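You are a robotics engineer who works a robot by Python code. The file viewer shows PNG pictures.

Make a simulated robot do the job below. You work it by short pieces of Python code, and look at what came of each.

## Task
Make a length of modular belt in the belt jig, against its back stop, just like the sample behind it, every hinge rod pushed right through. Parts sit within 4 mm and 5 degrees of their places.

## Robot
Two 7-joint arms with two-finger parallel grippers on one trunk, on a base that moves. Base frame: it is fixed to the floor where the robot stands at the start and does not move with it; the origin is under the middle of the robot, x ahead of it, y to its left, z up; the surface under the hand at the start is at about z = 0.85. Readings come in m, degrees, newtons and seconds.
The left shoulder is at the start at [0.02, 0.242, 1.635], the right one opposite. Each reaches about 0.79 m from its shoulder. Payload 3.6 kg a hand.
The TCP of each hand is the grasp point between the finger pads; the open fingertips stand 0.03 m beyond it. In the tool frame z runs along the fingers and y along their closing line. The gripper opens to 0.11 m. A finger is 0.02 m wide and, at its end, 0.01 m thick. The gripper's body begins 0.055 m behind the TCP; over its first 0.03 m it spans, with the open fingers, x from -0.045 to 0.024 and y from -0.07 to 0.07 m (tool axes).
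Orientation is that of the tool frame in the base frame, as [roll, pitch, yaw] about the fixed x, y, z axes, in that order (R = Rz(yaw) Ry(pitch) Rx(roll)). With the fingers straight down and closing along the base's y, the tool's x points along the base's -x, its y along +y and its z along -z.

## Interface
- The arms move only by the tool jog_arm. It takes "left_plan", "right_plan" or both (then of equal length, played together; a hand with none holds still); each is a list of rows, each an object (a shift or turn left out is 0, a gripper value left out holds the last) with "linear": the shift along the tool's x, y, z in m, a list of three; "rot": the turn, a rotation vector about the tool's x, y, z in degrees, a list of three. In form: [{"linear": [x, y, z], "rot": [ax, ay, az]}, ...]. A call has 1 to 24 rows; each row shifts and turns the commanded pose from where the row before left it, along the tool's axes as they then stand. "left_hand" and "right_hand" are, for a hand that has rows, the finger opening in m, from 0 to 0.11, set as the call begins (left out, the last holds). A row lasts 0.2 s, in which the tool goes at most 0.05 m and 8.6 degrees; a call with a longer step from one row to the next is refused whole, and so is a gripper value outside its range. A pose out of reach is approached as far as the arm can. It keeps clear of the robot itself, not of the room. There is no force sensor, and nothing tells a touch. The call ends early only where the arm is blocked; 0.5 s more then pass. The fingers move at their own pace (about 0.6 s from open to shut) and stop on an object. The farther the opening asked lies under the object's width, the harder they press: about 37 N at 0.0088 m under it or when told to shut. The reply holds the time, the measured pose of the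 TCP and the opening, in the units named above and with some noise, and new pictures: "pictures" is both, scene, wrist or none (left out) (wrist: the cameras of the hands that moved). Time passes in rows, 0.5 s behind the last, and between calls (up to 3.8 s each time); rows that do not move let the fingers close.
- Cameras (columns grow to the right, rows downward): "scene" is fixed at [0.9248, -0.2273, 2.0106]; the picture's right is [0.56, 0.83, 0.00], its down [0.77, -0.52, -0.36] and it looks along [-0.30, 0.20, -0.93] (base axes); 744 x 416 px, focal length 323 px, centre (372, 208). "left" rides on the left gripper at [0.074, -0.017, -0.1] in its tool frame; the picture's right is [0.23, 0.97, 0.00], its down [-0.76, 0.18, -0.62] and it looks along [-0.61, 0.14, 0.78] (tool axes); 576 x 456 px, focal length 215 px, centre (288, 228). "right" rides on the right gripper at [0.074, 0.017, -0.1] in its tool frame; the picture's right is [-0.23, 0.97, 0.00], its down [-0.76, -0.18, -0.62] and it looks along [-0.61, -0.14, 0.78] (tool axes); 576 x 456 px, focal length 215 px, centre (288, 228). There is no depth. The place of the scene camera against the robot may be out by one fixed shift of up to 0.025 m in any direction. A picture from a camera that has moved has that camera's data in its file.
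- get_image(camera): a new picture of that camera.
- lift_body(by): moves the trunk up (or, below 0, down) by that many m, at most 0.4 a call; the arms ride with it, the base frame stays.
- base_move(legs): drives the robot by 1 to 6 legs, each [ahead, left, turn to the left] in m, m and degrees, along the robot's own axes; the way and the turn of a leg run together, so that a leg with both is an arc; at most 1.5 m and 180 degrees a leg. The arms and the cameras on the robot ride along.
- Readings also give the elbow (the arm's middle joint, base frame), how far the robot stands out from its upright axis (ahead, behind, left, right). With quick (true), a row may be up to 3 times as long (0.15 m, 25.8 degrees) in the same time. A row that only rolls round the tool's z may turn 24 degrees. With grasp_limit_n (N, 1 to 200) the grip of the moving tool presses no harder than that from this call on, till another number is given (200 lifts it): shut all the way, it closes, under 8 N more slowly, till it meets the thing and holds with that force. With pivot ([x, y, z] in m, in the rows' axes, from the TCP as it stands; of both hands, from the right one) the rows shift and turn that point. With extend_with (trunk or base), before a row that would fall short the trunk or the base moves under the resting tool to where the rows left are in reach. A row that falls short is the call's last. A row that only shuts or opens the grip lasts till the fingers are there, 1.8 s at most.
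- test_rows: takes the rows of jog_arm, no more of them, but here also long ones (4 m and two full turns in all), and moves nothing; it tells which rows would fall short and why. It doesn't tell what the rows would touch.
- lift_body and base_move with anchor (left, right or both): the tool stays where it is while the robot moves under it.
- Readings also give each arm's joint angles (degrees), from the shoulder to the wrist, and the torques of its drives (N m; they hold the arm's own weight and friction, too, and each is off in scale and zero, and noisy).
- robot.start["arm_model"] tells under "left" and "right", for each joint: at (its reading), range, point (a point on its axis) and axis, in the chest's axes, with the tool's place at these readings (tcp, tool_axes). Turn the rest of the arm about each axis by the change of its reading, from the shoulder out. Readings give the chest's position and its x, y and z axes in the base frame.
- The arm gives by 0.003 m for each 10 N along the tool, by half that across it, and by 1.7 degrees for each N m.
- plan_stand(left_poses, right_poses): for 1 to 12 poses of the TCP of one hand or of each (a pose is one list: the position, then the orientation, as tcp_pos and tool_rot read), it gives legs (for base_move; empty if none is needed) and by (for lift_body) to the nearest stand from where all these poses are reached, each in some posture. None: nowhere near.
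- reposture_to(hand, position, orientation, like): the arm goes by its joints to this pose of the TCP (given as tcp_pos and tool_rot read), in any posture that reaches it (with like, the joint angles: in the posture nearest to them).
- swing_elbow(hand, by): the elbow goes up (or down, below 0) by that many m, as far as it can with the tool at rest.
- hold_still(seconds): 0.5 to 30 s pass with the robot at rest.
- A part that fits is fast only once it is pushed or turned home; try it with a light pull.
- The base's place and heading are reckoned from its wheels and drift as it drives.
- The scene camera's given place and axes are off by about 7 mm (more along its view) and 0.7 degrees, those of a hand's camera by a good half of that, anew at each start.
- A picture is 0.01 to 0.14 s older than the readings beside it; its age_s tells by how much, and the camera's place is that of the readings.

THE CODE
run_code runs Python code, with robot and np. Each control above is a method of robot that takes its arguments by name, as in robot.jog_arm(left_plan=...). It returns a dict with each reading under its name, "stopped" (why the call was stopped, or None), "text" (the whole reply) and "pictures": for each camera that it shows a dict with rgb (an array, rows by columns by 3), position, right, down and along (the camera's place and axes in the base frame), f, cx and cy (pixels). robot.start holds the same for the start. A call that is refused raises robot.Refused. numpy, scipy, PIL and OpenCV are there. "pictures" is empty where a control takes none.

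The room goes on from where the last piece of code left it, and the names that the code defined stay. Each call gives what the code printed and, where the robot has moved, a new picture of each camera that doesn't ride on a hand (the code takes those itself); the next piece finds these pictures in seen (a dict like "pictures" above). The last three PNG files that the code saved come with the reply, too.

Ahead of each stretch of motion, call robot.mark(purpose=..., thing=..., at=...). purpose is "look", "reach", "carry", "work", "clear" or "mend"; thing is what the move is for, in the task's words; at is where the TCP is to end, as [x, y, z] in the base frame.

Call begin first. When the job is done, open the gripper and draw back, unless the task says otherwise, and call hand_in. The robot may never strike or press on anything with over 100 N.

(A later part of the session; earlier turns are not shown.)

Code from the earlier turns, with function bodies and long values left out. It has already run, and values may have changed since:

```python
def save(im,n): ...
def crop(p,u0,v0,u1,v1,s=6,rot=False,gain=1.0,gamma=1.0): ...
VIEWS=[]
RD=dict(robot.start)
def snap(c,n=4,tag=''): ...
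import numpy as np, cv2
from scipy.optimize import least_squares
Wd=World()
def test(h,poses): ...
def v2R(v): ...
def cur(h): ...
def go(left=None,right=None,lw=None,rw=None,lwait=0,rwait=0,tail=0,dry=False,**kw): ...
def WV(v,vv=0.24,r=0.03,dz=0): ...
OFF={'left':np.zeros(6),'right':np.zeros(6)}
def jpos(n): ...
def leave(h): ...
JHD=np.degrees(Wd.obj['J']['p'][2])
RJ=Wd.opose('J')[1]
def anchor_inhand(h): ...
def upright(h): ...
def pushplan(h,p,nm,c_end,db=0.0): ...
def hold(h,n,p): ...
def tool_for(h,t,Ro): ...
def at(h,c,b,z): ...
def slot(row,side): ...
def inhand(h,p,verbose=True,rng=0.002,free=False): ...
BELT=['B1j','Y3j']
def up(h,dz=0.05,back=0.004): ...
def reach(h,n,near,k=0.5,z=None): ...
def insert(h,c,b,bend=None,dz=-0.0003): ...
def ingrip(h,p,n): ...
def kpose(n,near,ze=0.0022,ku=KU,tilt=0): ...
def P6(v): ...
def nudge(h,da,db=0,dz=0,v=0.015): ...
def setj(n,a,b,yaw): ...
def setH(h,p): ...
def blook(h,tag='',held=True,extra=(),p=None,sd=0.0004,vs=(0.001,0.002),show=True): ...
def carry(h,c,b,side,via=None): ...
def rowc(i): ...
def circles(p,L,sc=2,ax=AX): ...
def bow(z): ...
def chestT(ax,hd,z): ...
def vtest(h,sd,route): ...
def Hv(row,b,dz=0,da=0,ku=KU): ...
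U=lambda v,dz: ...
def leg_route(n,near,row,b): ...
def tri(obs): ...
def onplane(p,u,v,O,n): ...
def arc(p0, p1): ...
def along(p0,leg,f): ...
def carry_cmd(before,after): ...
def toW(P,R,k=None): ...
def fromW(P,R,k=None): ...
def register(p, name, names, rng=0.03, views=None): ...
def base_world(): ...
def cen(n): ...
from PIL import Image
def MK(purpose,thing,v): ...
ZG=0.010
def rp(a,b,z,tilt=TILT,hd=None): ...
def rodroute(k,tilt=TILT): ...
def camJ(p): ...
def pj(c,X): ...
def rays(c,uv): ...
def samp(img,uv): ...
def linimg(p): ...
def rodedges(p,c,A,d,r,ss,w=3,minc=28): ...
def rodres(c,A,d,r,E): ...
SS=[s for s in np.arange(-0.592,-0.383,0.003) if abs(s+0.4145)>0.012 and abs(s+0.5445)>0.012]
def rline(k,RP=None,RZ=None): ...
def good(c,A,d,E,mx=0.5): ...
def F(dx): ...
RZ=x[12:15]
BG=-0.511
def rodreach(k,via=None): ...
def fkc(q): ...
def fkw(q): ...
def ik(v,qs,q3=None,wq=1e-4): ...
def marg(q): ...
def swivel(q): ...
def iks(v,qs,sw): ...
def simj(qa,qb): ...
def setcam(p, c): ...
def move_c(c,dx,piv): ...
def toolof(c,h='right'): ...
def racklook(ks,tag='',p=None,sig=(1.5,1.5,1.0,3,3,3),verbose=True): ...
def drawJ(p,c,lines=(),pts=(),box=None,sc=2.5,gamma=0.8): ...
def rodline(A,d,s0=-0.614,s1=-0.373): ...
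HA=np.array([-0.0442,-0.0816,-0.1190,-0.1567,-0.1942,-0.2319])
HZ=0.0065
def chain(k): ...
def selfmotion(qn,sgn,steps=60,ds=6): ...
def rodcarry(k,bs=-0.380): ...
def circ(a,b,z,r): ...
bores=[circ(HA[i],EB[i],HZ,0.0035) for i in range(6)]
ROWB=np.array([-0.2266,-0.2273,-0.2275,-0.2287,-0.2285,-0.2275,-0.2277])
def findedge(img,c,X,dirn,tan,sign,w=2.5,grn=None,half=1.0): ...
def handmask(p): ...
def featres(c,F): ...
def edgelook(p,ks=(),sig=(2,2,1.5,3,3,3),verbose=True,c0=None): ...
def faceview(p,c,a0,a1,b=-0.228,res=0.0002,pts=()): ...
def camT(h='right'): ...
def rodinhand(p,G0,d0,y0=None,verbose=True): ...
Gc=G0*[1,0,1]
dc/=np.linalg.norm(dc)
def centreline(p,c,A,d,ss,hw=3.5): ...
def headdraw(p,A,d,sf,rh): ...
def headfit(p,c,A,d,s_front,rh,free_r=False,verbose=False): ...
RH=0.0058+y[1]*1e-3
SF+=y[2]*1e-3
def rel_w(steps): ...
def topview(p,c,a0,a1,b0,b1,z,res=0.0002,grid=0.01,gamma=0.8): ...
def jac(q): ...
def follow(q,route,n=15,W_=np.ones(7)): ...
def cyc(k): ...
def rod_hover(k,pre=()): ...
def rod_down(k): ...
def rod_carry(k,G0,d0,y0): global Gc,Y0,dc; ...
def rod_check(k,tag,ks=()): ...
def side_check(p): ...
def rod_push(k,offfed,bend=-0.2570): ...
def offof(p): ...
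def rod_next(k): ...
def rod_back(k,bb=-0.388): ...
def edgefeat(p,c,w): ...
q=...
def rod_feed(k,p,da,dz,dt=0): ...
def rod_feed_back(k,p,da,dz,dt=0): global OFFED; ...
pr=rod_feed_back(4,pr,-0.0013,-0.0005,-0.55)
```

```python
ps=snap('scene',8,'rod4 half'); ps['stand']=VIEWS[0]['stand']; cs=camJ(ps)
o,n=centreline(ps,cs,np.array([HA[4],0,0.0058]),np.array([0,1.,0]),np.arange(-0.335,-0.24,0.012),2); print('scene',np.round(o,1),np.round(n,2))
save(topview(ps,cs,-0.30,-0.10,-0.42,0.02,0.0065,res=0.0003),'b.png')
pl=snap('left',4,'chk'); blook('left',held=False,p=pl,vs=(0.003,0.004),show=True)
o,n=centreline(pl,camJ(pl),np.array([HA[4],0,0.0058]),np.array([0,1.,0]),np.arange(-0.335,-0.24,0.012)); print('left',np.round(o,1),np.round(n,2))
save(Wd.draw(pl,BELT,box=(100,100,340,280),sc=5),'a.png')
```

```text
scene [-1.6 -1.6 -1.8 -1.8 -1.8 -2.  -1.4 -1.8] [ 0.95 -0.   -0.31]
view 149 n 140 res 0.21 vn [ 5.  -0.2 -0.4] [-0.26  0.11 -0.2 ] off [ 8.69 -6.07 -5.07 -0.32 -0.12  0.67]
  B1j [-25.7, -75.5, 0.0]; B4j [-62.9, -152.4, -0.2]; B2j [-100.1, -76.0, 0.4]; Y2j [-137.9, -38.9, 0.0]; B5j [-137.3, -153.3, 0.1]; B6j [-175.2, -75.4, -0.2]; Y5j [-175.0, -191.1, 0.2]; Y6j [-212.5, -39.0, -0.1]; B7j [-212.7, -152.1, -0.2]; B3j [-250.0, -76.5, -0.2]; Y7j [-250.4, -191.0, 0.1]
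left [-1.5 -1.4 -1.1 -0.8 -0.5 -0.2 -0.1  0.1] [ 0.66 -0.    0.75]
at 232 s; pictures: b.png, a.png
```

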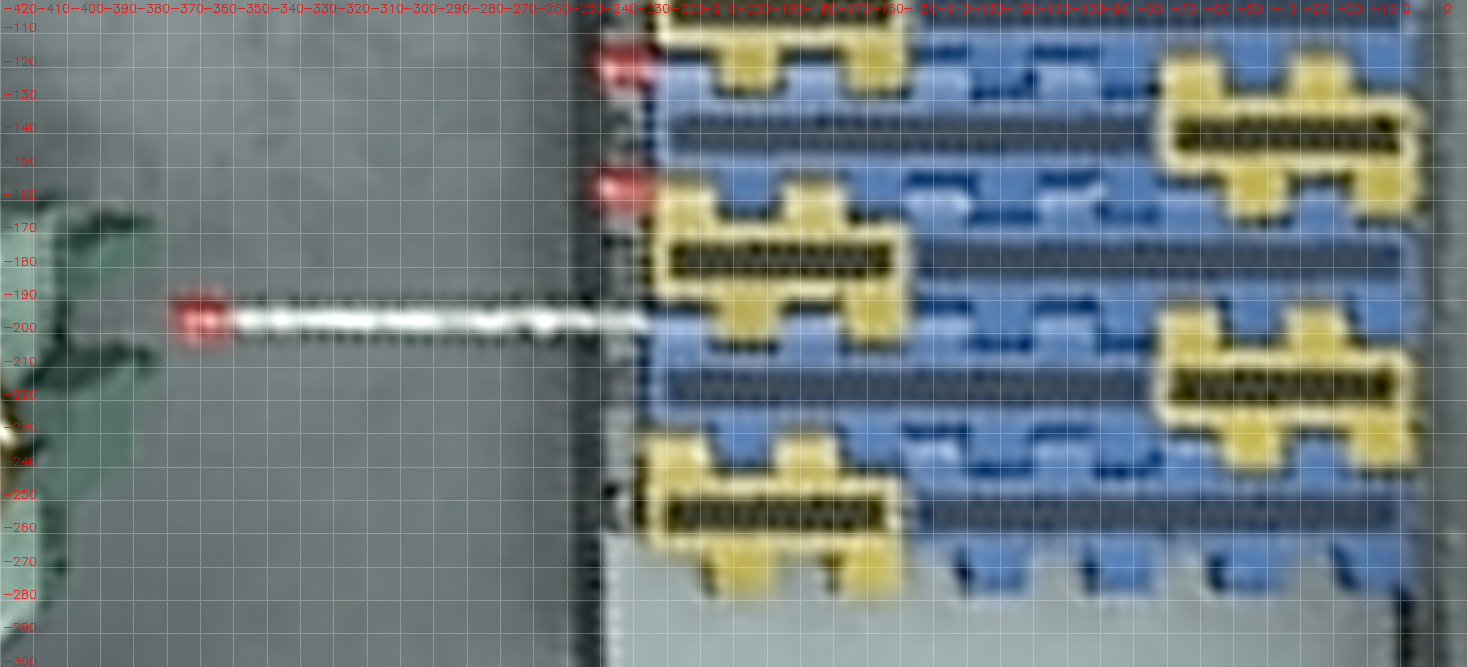

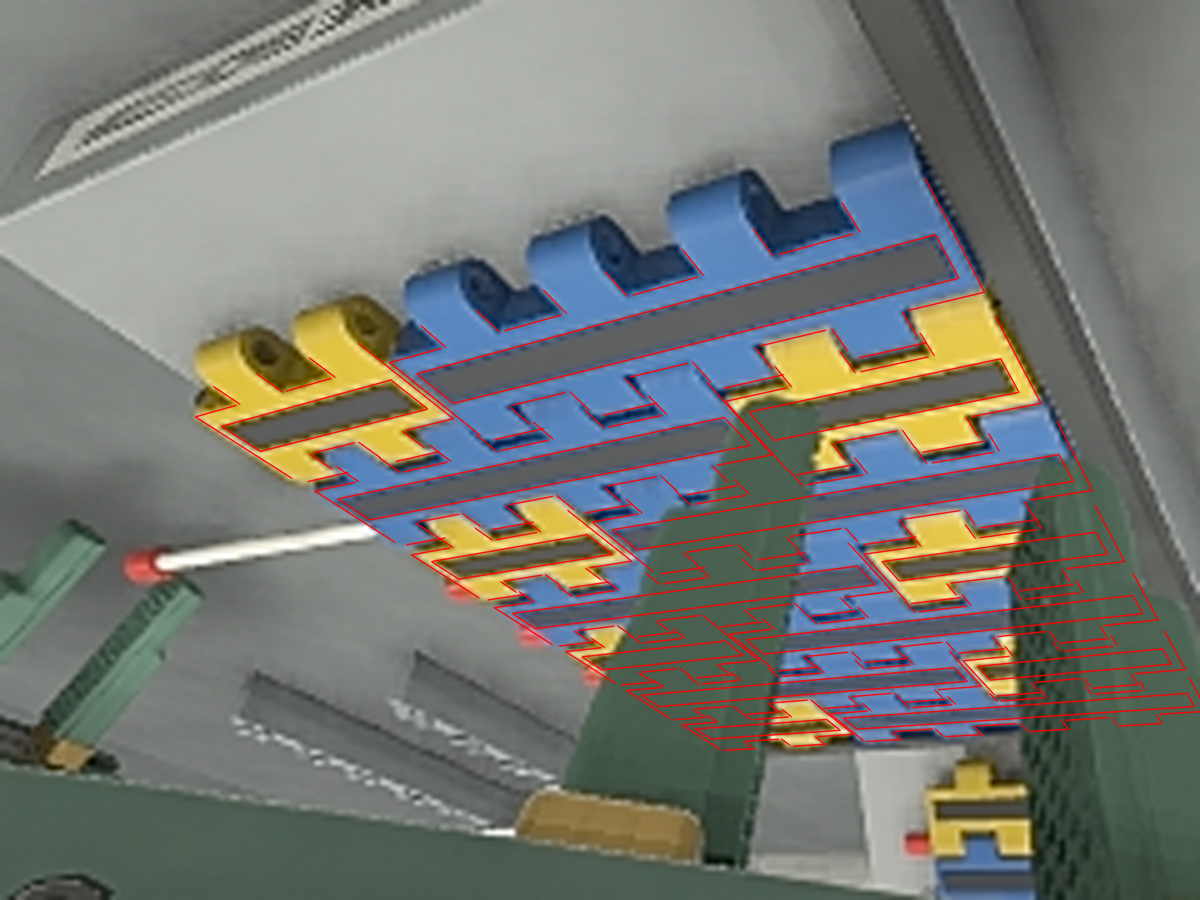

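```python
def rod_push2(k,offfed,da,ah,bend=-0.2570):
    c=cur('right'); v0=c.copy(); v0[:3]+=RJ@np.array([da,0.003,-0.0004]); v1=v0.copy(); v1[:3]+=RJ@np.array([0,0.009,0])
    MK('work','hinge rod',rp(ah,-0.259,0.0095))
    w=[WV(v0,0.03,0.001),WV(v1,0.035,0.002),WV(rp(ah,-0.272,0.0098)-offfed,0.08,0.002),WV(rp(ah,bend,0.0098)-offfed,0.025)]
    t_=go(right=w,rw=0.0,rwait=1,dry=True)
    if 'short' in t_: raise RuntimeError(t_)
    go(right=w,rw=0.0,rwait=1)
    p=snap('right',6,f'rod{k} home'); edgelook(p,ks=())
    ps=snap('scene',8,'home'); ps['stand']=VIEWS[0]['stand']
    save(topview(ps,camJ(ps),-0.29,0.02,-0.30,0.02,0.0065,res=0.0003),'b.png'); return p
pr=rod_push2(4,OFFED,-0.0032,-0.1950)
```

```text
t=235.3 right rows=13 err mm [ 0.  -1.7 -2.8] deg [-0.25 -0.17  0.19] w 0.0002 q [-18.8, -1.6, -4.4, 124.1, 40.5, -89.0, -6.5] chest z 1.336
view 150 dx [ 0.9  0.1  0.   0.   1.8 -0.6] G [-195.5 -258.6    8. ] off [ 1.73 -1.55 -1.56  0.13 -0.34  0.05]
   top {0: -0.11, 1: -0.2, 2: 0.13, 3: -0.14, 4: -0.53, 5: -0.04, 6: -0.28}
   tip {6: 0.01}
at 235 s; pictures: scene, b.png
```

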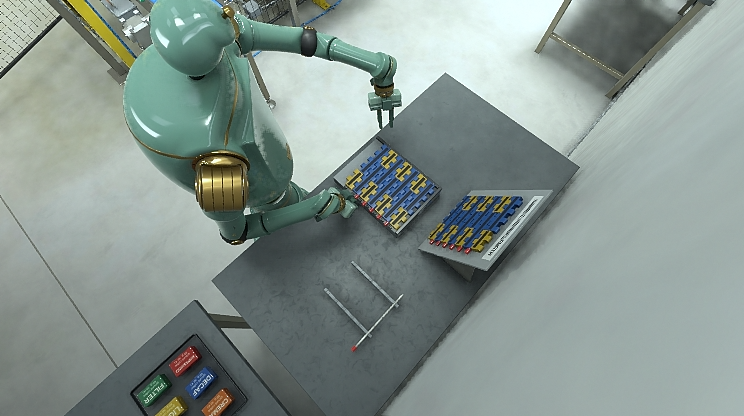

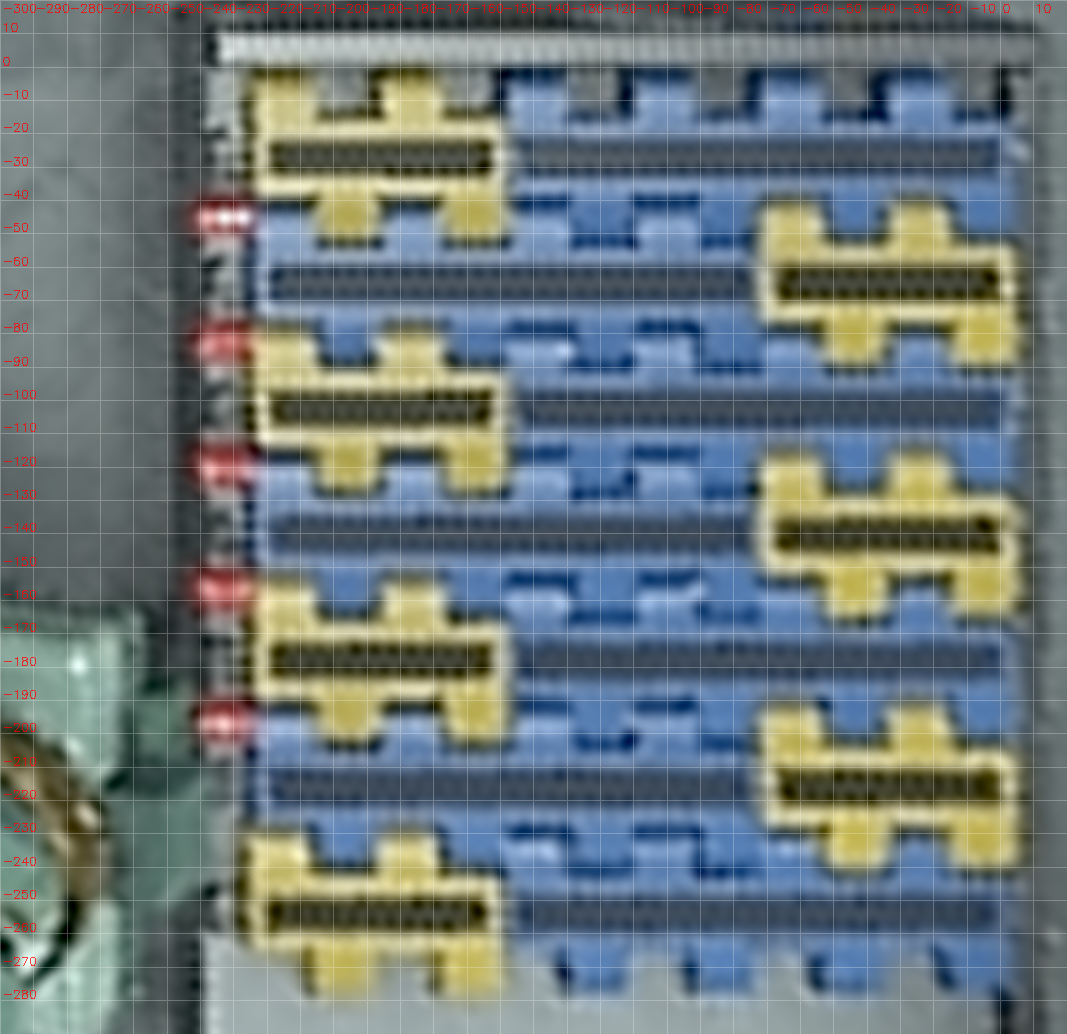

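```python
def cornerfeat(p,c,w,a0):
    mx=p['rgb'].astype(float).max(2); hm=handmask(p); ea,eb,ez=np.eye(3); F=[]
    for z in (-0.028,-0.022,-0.016,-0.010,-0.005):
        e=findedge(mx,c,np.array([a0,-0.236,z]),-ea,ez,1,w,hm)
        if e and e[3]>8: F.append(('cor',9)+e)
    return F
for vid in (125,134,138,143,146,150,147):
    v_=VIEWS[vid]; F_=cornerfeat(v_,v_['cj'],4,-0.3195)
    o=[]
    for f in F_:
        D=rays(v_['cj'],f[4]); t=v_['cj'][0]; o.append((t+D*(-0.236-t[1])/D[1])[0]*1000)
    print(vid,v_['tag'],np.round(o,1))
print(test('right',[(v[:3],v2R(v)) for v in [rp(HA[4]+0.02,-0.32,0.04)]+cyc(5)]))
```

```text
125 rod2 standoff [-320.3 -320.1 -320.6 -320.7 -320.4]
134 rod3 standoff [-319.9 -320.  -319.8 -319.8 -320. ]
138 rod3 behind [-320.4 -320.6 -320.4 -320.4 -320.7]
143 rod4 standoff [-319.7 -319.7 -319.7 -319.7 -319.7]
146 rod4 fed [-319.9 -319.9 -320.  -319.9 -319.9]
150 rod4 home [-320.4 -320.4 -320.4 -320.4 -320.5]
147 rod4 behind [-322.6 -322.6 -322.6 -322.5 -322.5]
every row is in reach
at 235 s; pictures: scene
```

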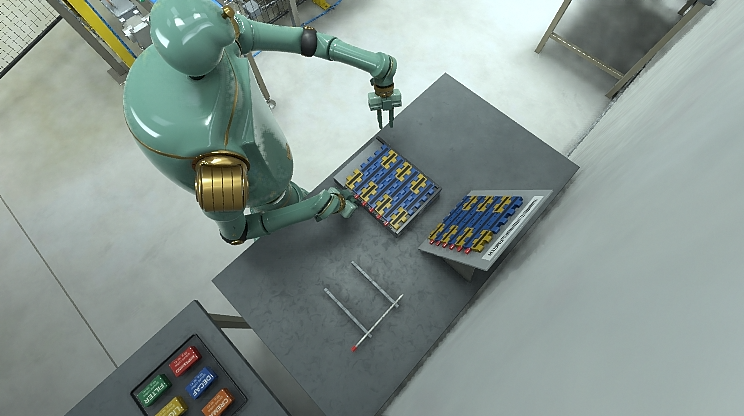

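```python
ROWB[5]=-0.2258; ROWB[6]=-0.2272; NDONE=5
_edgefeat2=edgefeat
def edgefeat(p,c,w): return _edgefeat2(p,c,w)+cornerfeat(p,c,w+0.5,-0.3201)
def racklook(ks,tag='',p=None,sig=(1.5,1.5,1.0,3,3,3),verbose=True):
    # one rod left: its centre line, and its head's size for the height
    p=p or snap('right',4,tag); c0=camJ(p); piv=toolof(c0)[0]; dx=np.zeros(6); A,d=rline(5); hp=None
    for w_ in (7,3,2):
        c=move_c(c0,dx,piv); E=rodedges(p,c,A,d,RZ[2],SS,w=w_)
        y=headfit(p,c,A+BG*d,d,SF,RH) if 'grasp' in tag and w_<7 else None
        if y is not None:
            X=A+(BG+SF)*d; hp=(X+np.array([0,y[2],y[1]*np.sign(np.cross(d,np.cross(d,[0,0,-1.]))[2])])*1e-3-c[0])@c[1]
        def F(dx):
            c=move_c(c0,dx,piv); r_=rodres(c,A,d,RZ[2],E); o=[(r_[0::2]+r_[1::2])/2/0.5,dx/sig]
            if hp is not None: o.append((c[0]+c[1]@hp-(A+(BG+SF)*d))[1:]*1000/[0.5,0.25])
            return np.concatenate(o)
        sol=least_squares(F,dx,loss='soft_l1'); dx=sol.x
    c=move_c(c0,dx,piv); Pt,Rt=setcam(p,c); G=Pt+Rt[:,2]*ZG
    print('view',p['id'],len(E),'dx',np.round(dx,1),'G',np.round(G*1000,1),'off',np.round(OFF['right']*[1000,1000,1000,1,1,1],2))
    return p
pr=rod_next(5)
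```

```text
t=238.1 right rows=12 err mm [-0.9 -1.3  0. ] deg [0.16 0.21 0.01] w 0.0278 q [-7.0, 40.8, 34.9, 70.3, 99.8, -95.4, -48.6] chest z 1.3361
view 152 108 dx [ 0.6 -0.   0.   0.2 -0.  -0.8] G [ 161.9 -510.5   15.9] off [ 0.81 -1.02  0.91 -0.21  0.16 -0.26]
t=239.0 right rows=3 err mm [-0.5  0.4 -0.7] deg [-0.07  0.12  0.09] w 0.0278 q [-4.9, 39.6, 33.7, 66.0, 97.1, -92.8, -53.0] chest z 1.3361
view 153 108 dx [ 1.5 -0.   0.   0.5 -0.  -1.7] G [ 163.2 -509.9   -6.7] off [ 0.72  0.12  0.9  -0.09 -0.09 -0.  ]
rod in tool [0.9  0.2  9.38] [-0.8401 -0.0033  0.5424]
  head n 24 [0.01 0.   0.  ] res 0.05
t=242.6 right rows=15 err mm [1.2 1.1 0.5] deg [ 0.14 -0.14 -0.1 ] w 0.0046 q [-43.4, -9.5, 7.6, 136.4, 47.0, -80.0, -29.2] chest z 1.3361
view 154 dx [ 1.4  0.4  0.4  0.3  2.3 -0.8] G [-231.5 -378.4    8.4] off [ 2.03  0.64  1.86 -0.16  0.   -0.03]
   top {0: -0.17, 1: 0.07, 2: 0.12, 3: -0.08, 6: 0.02}
   tip {}
  head n 24 [ 0.    0.75 -0.16] res 0.04
G [-231.5 -379.5    8.4] tip [-231.2 -241.5    8.8] bore -231.9 head vs rack [-0.01  0.74 -0.16]
scene [-0.6 -0.8 -0.6 -0.5 -0.7 -0.8 -0.8] [ 0.94 -0.   -0.34]
view 156 n 141 res 0.21 vn [ 4.9 -0.5 -0.3] [-0.23  0.13 -0.17] off [ 8.6  -6.38 -5.1  -0.29 -0.14  0.65]
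left [1.4 1.2 1.1 1.4 1.3 1.3 1.4 1.5] [ 0.73 -0.    0.69]
at 243 s; pictures: scene, a.png, b.png
```

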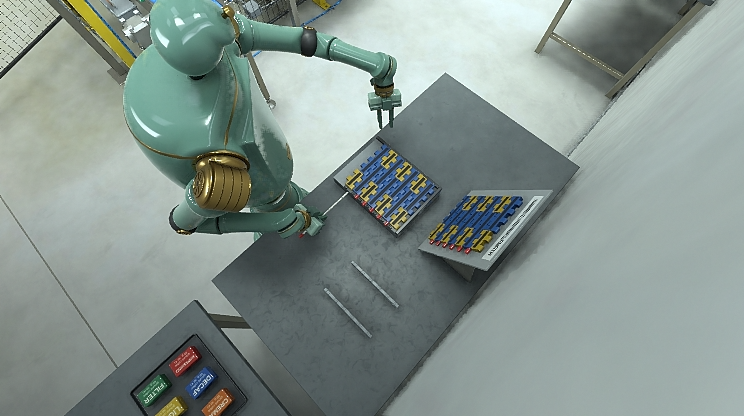

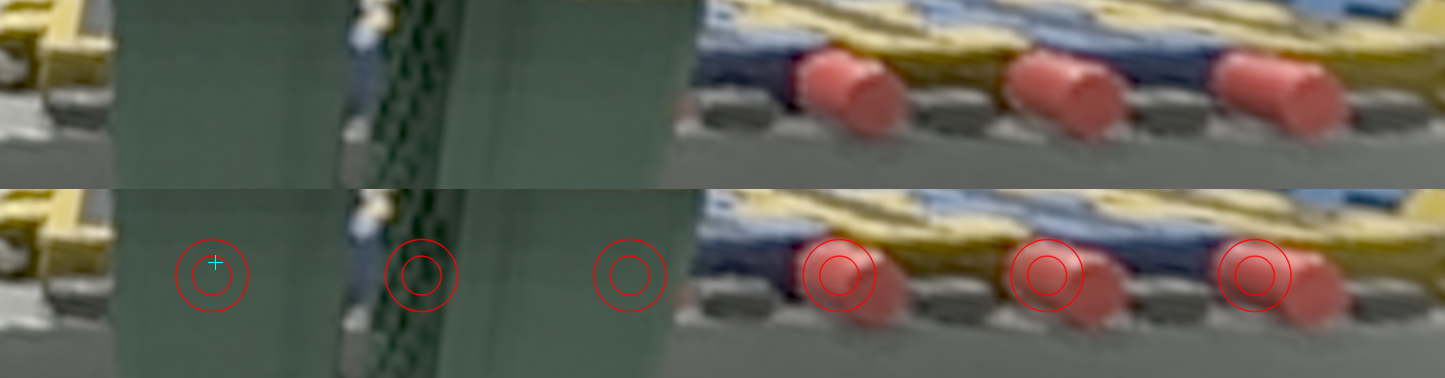

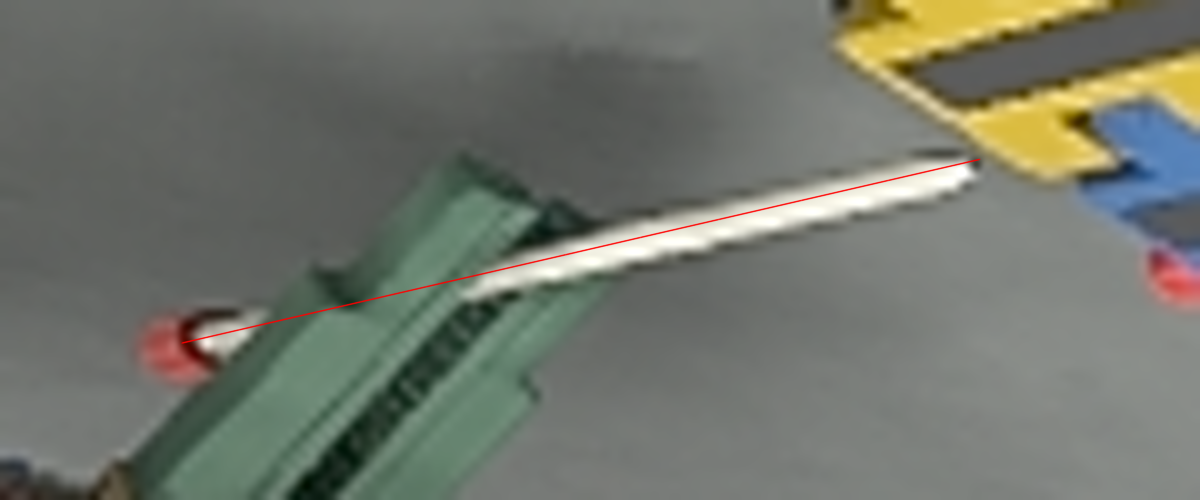

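```python
pr=rod_feed_back(5,pr,-0.0004,-0.0022,-0.1)
ps=snap('scene',8,'rod5 half'); ps['stand']=VIEWS[0]['stand']; cs=camJ(ps)
o,n=centreline(ps,cs,np.array([HA[5],0,0.0058]),np.array([0,1.,0]),np.arange(-0.335,-0.24,0.012),2); print('scene',np.round(o,1),np.round(n,2))
save(topview(ps,cs,-0.30,-0.10,-0.42,0.02,0.0065,res=0.0003),'b.png')
```

```text
t=245.1 right rows=10 err mm [ 0.4 -0.5 -0.1] deg [ 0.29  0.07 -0.09] w 0.0046 q [-23.5, -2.6, -9.7, 126.0, 33.6, -84.5, -5.1] chest z 1.3353
view 157 dx [ 1.5  0.2 -0.6  0.   0.4 -0.3] G [-232.  -261.7    4.7] off [ 1.95  0.43  0.42 -0.2   0.11 -0.14]
   top {0: -0.14, 1: 0.0, 2: 0.27, 3: -0.33, 4: 0.15, 6: -0.35}
   tip {}
  head n 23 [-0.08 -0.55 -0.11] res 0.08
G [-232.  -262.8    4.8] tip [-231.7 -124.8    5.2] bore -231.9 head vs rack [-0.09 -0.55 -0.11]
t=246.9 right rows=6 err mm [ 0.3 -0.2 -1.3] deg [ 0.28  0.18 -0.22] w 0.0286 q [-46.9, 9.8, -0.3, 137.2, 42.1, -68.4, -13.9] chest z 1.3348
view 158 dx [ 1.7  0.2 -0.3 -0.1  0.7 -0.7] G [-231.4 -390.4    8.4] off [ 2.49  0.35 -0.66 -0.33  0.2  -0.23]
   top {0: -0.08, 1: 0.09, 2: -0.09, 4: 0.22, 5: 0.02, 6: -0.82}
   tip {}
scene [0.5 0.5 0.2 0.4 0.5 0.6 0.4 0.1] [ 0.94 -0.   -0.34]
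at 247 s; pictures: scene, a.png, b.png
```

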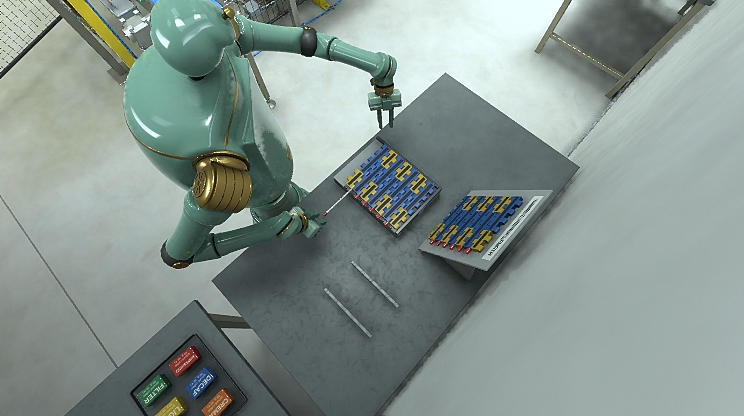

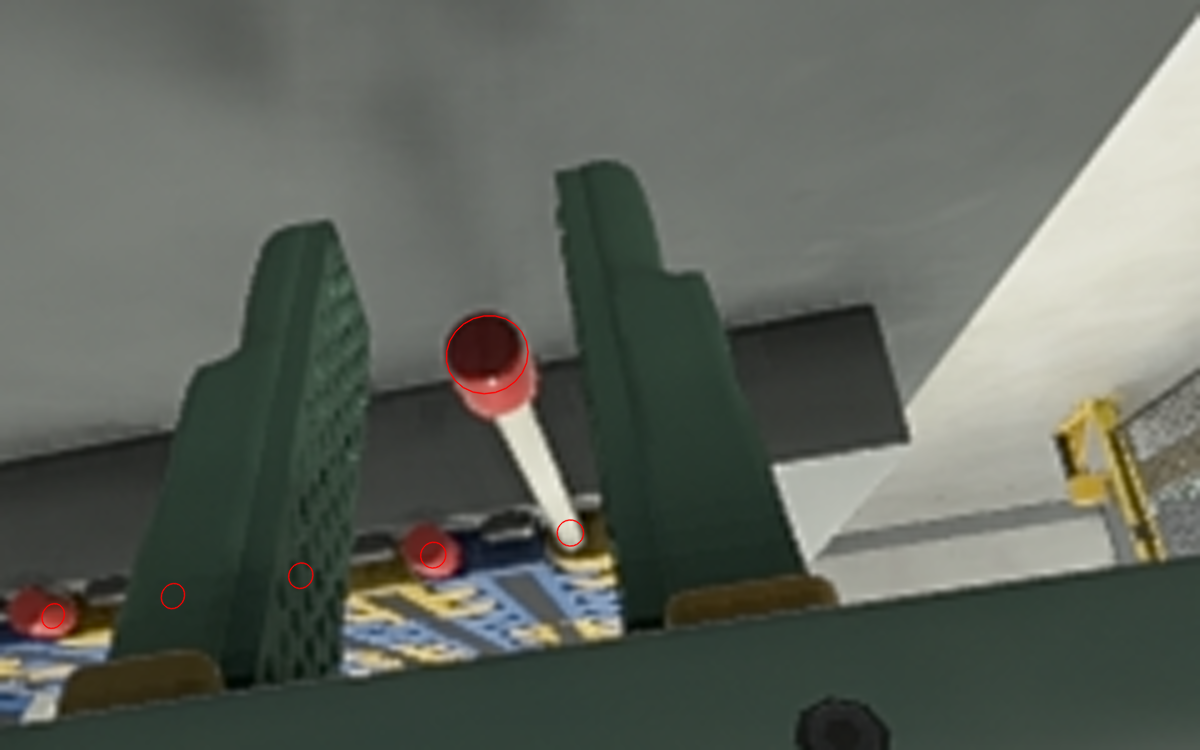

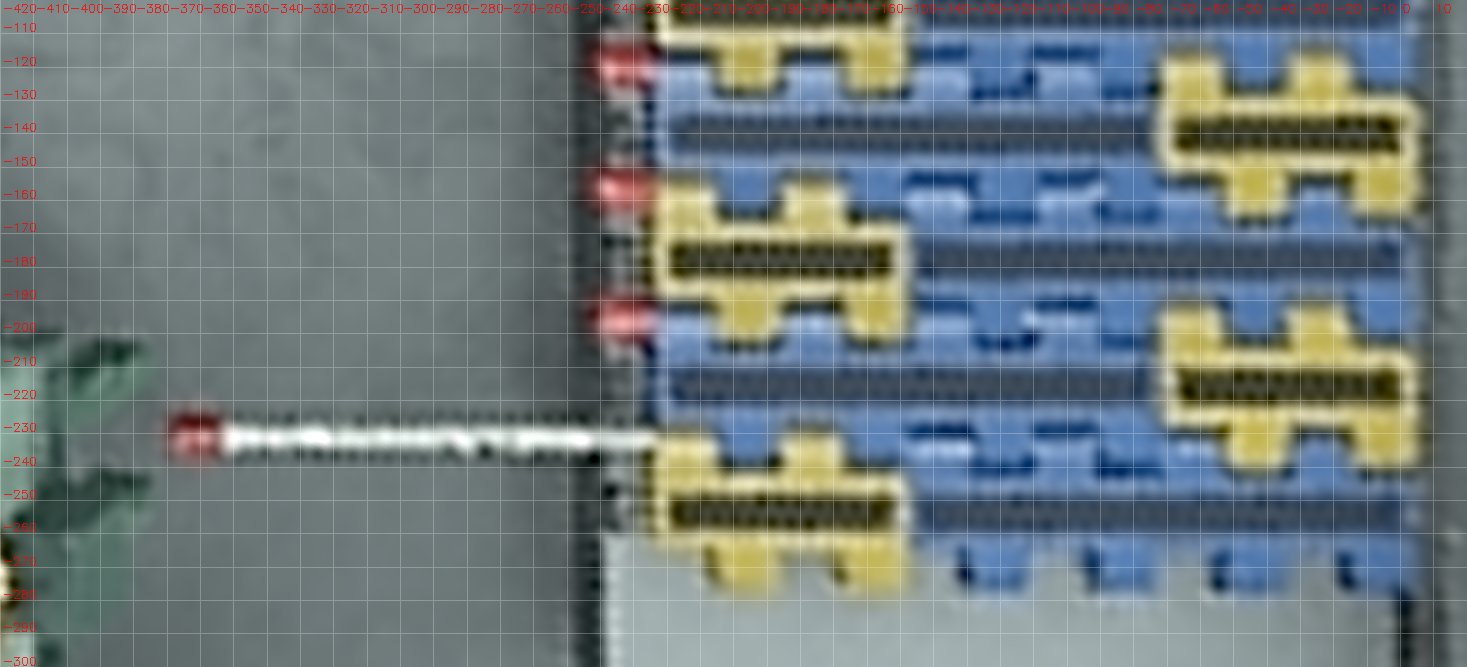

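```python
pr=rod_push2(5,OFFED,0.0,-0.2317)
```

```text
t=250.1 right rows=13 err mm [ 0.7 -1.2 -0.5] deg [ 0.18  0.16 -0.32] w 0.0 q [-22.5, -2.3, -10.4, 126.5, 33.8, -86.2, -3.4] chest z 1.334
view 160 dx [ 2.   0.7  0.1  0.1 -0.6 -0. ] G [-231.7 -258.     9.2] off [ 2.14 -0.55 -0.14 -0.27  0.06 -0.18]
   top {0: -0.24, 1: -0.1, 2: 0.26, 3: 0.03, 4: -0.02, 6: -0.3}
   tip {}
at 250 s; pictures: scene, b.png
```

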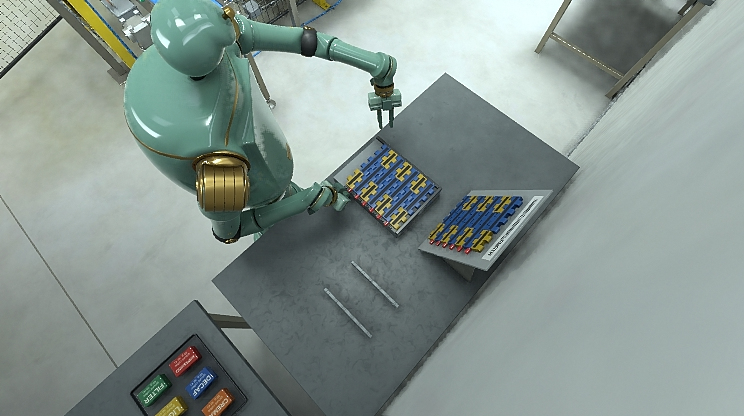

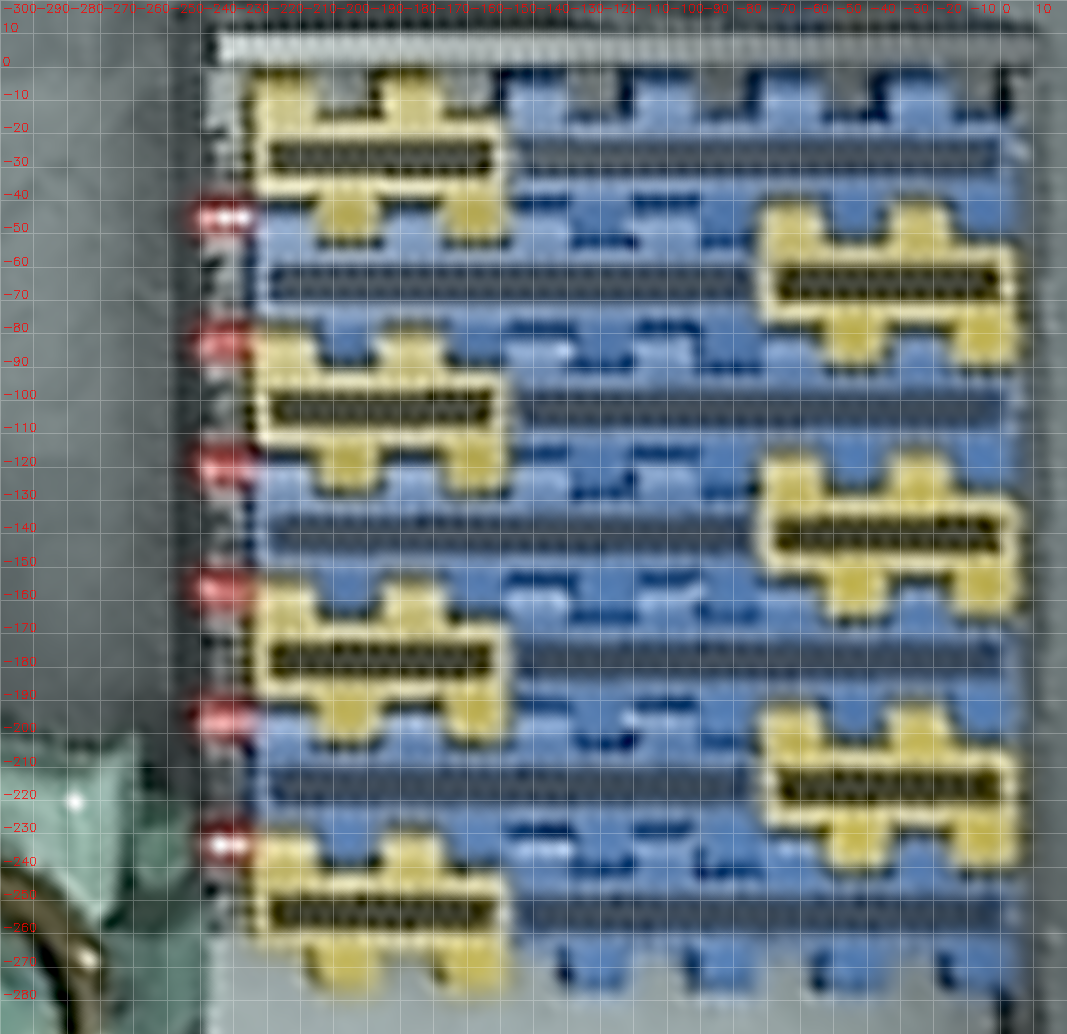

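```python
vend=rp(-0.13,-0.32,0.135,14,JHD+245)
wr=rel_w([(0,-0.012,0.004,0.1,0.005),(0.01,-0.04,0.04,0.2,0.02)])+[WV(vend,0.22)]
cl_=cur('left'); vl=cl_.copy(); vl[:3]+=RJ@np.array([-0.03,0.03,0.04]); wl=[WV(vl,0.1)]
t_=go(right=wr,left=wl,rw=0.06,lw=0.06,dry=True); print(t_)
if 'short' not in t_:
    MK('clear','modular belt',vend)
    # the fingers open only once they have left the head
    go(right=rel_w([(0,-0.012,0.004,0.08,0)]))
    wr=rel_w([(0.01,-0.028,0.036,0.2,0.02)])+[WV(vend,0.22)]
    go(right=wr,left=wl,rw=0.06,lw=0.06)
    for n in BELT: Wd.obj[n]['p'][:2]+=0
    pr=snap('right',6,'final'); blook('right',held=False,p=pr,sd=0.001,vs=(0.003,0.004)); 
    pl=snap('left',6,'final'); blook('left',held=False,p=pl,sd=0.001,vs=(0.003,0.004))
    save(crop(pr,100,20,560,330,3),'a.png')
    save(topview(pr,camJ(pr),-0.29,0.02,-0.26,-0.17,0.0095,res=0.00025),'b.png')
    save(crop(pl,60,60,460,320,3.5),'c.png')
```

```text
left (7 rows): every row is in reach; right (7 rows): every row is in reach
t=250.9 right rows=2 err mm [ 0.4 -1.9 -0.5] deg [ 0.12 -0.03 -0.23] w 0.0 q [-24.8, -2.2, -9.4, 128.7, 34.6, -86.2, -4.5] chest z 1.3345
t=253.8 left rows=7 err mm [ 4.5 -3.6 -4.1] deg [-0.3   0.23 -0.47] w 0.0602 q [57.8, 30.7, -54.3, 83.5, 109.6, -101.2, -18.0] chest z 1.3338
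t=253.8 right rows=7 err mm [ 1.1 -1.2  1.4] deg [-0.22 -0.05 -0.02] w 0.0601 q [12.4, 49.2, -26.9, 141.8, 89.9, -129.8, 91.4] chest z 1.3338
view 162 n 147 res 0.26 vn [ 2.  -5.  -1.6] [0.19 0.1  0.  ] off [ 3.54 -5.29  1.09 -0.05  0.1  -0.12]
  B1j [-24.6, -75.3, -0.2]; Y3j [-25.2, -190.4, -0.1]; Y1j [-62.3, -37.6, 0.6]; B4j [-62.6, -152.6, -0.3]; Y4j [-100.2, -190.7, -0.2]; B6j [-175.3, -75.5, -0.1]; Y5j [-175.5, -190.7, -0.1]; Y6j [-213.3, -38.7, -0.1]; B7j [-213.1, -152.7, -0.1]; B3j [-251.3, -75.9, 0.0]; Y7j [-250.9, -190.5, 0.3]
view 163 n 145 res 0.27 vn [ 5.1 -0.7 -1.3] [-0.03  0.19 -0.12] off [ 9.73 -6.   -5.31 -0.22 -0.2   0.57]
  B1j [-25.0, -75.3, -0.1]; Y3j [-24.9, -190.4, -0.1]; Y1j [-62.7, -38.1, 0.5]; B4j [-62.4, -152.8, -0.2]; B2j [-99.9, -76.0, 0.5]; Y2j [-137.6, -38.4, 0.1]; B5j [-137.5, -152.8, -0.3]; B6j [-174.6, -75.9, 0.2]; Y6j [-212.6, -38.3, 0.0]; B7j [-212.2, -152.5, -0.0]; B3j [-250.1, -76.0, 0.1]; Y7j [-249.8, -189.9, 0.2]
at 254 s; pictures: scene, a.png, b.png, c.png
```

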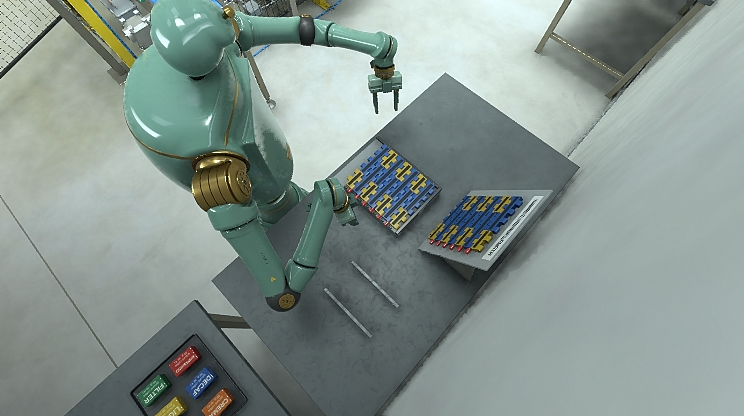

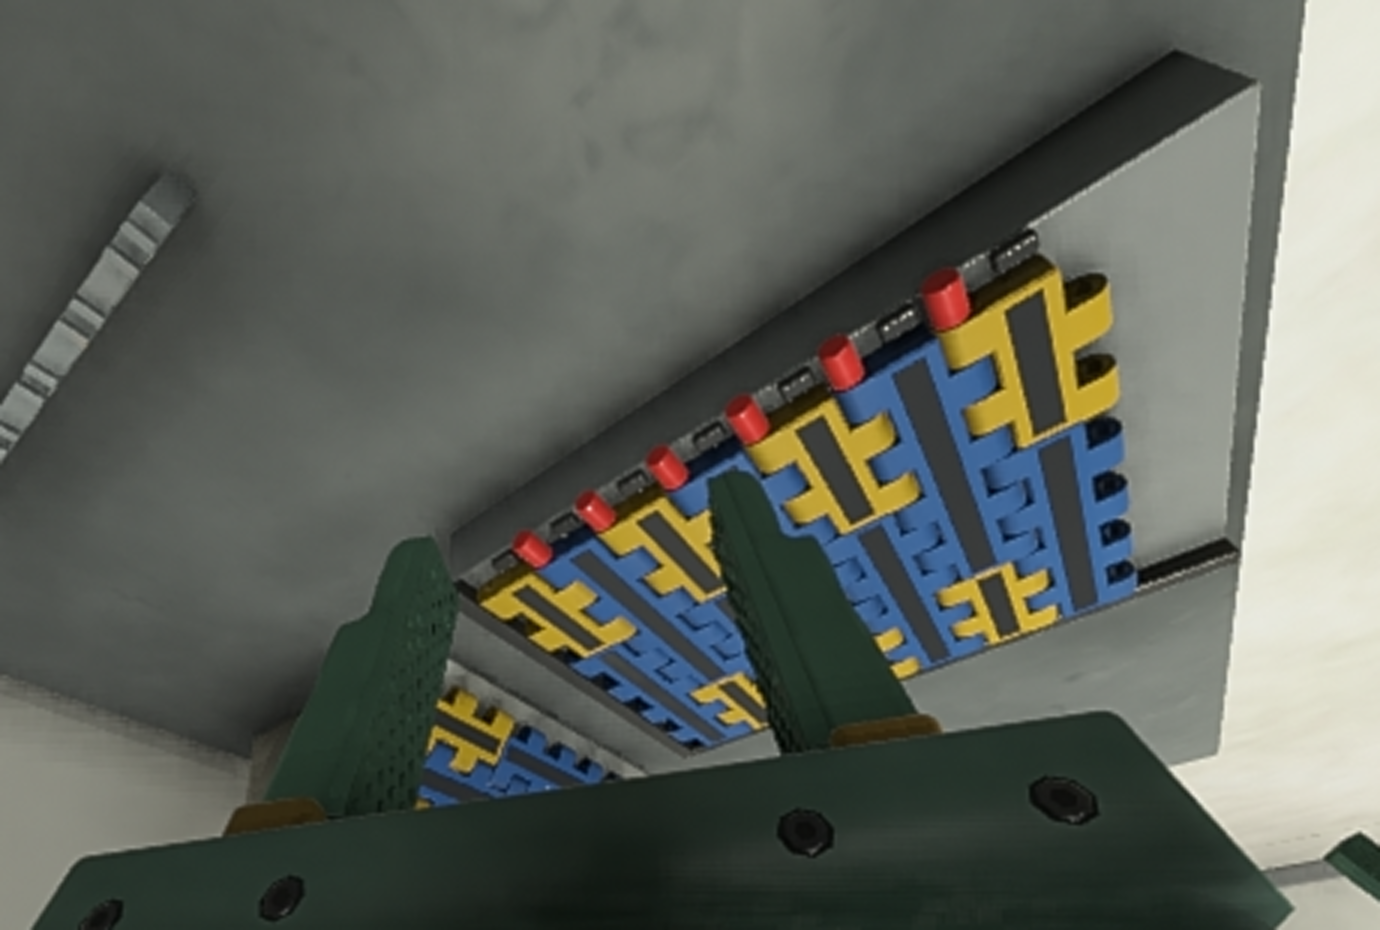

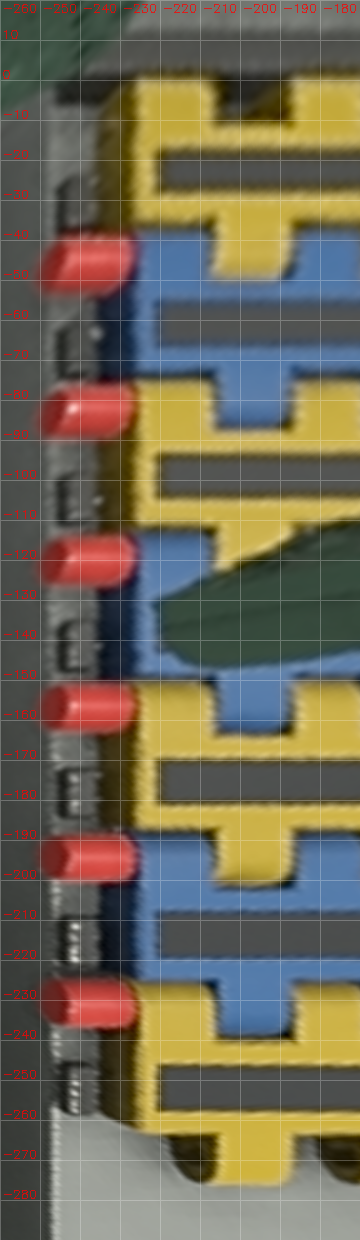

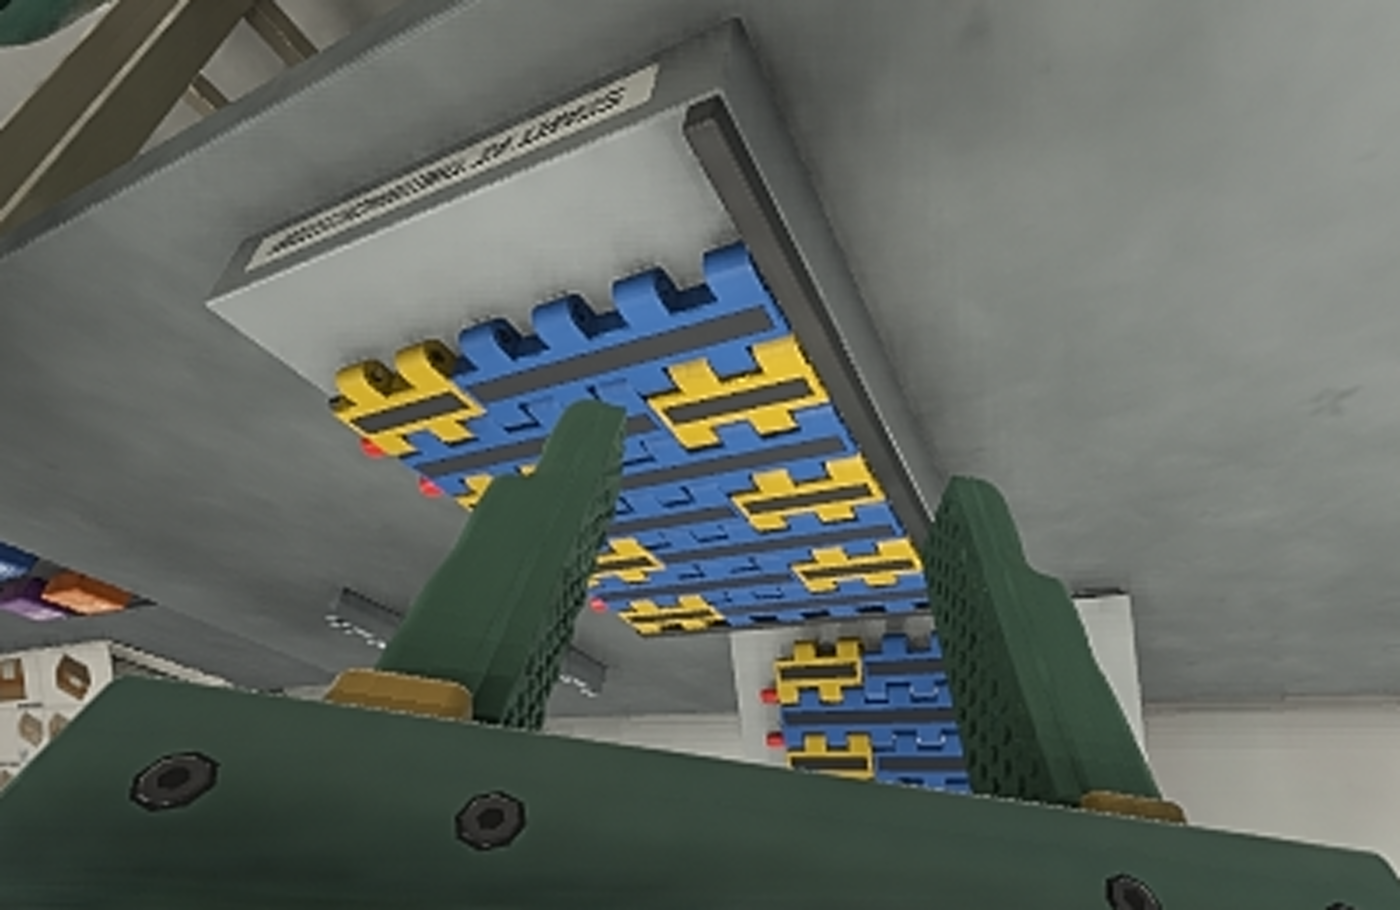

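```python
ps=snap('scene',10,'final'); ps['stand']=VIEWS[0]['stand']; cs=camJ(ps)
save(crop(ps,325,125,565,290,6),'a.png')
d=np.abs(ps['rgb']-VIEWS[0]['rgb']).mean(2)
save(Image.fromarray(np.clip(d*5,0,255).astype(np.uint8)).resize((1488,832)),'b.png')
for n in BELT:
    i=int(round((-jpos(n)[0]-25.35)/37.87)); nb={'B':(-75.6,-151.3),'Y':(-189.1,-37.8)}[n[0]][i%2]
    print(n,'row',i+1,'off mm',np.round([jpos(n)[0]-rowc(i)*1000,jpos(n)[1]-nb],1),'deg',round(jpos(n)[2],1))
```

```text
B1j row 1 off mm [0.3 0.3] deg -0.1
Y3j row 1 off mm [ 0.5 -1.3] deg -0.1
Y1j row 2 off mm [ 0.5 -0.3] deg 0.5
B4j row 2 off mm [ 0.8 -1.5] deg -0.2
B2j row 3 off mm [ 1.2 -0.4] deg 0.5
Y4j row 3 off mm [ 0.9 -1.8] deg -0.2
Y2j row 4 off mm [ 1.4 -0.6] deg 0.1
B5j row 4 off mm [ 1.4 -1.5] deg -0.3
B6j row 5 off mm [ 2.2 -0.3] deg 0.2
Y5j row 5 off mm [ 1.6 -1.6] deg -0.0
Y6j row 6 off mm [ 2.1 -0.5] deg 0.0
B7j row 6 off mm [ 2.5 -1.2] deg -0.0
B3j row 7 off mm [ 2.5 -0.4] deg 0.1
Y7j row 7 off mm [ 2.8 -0.8] deg 0.2
at 254 s; pictures: a.png, b.png
```

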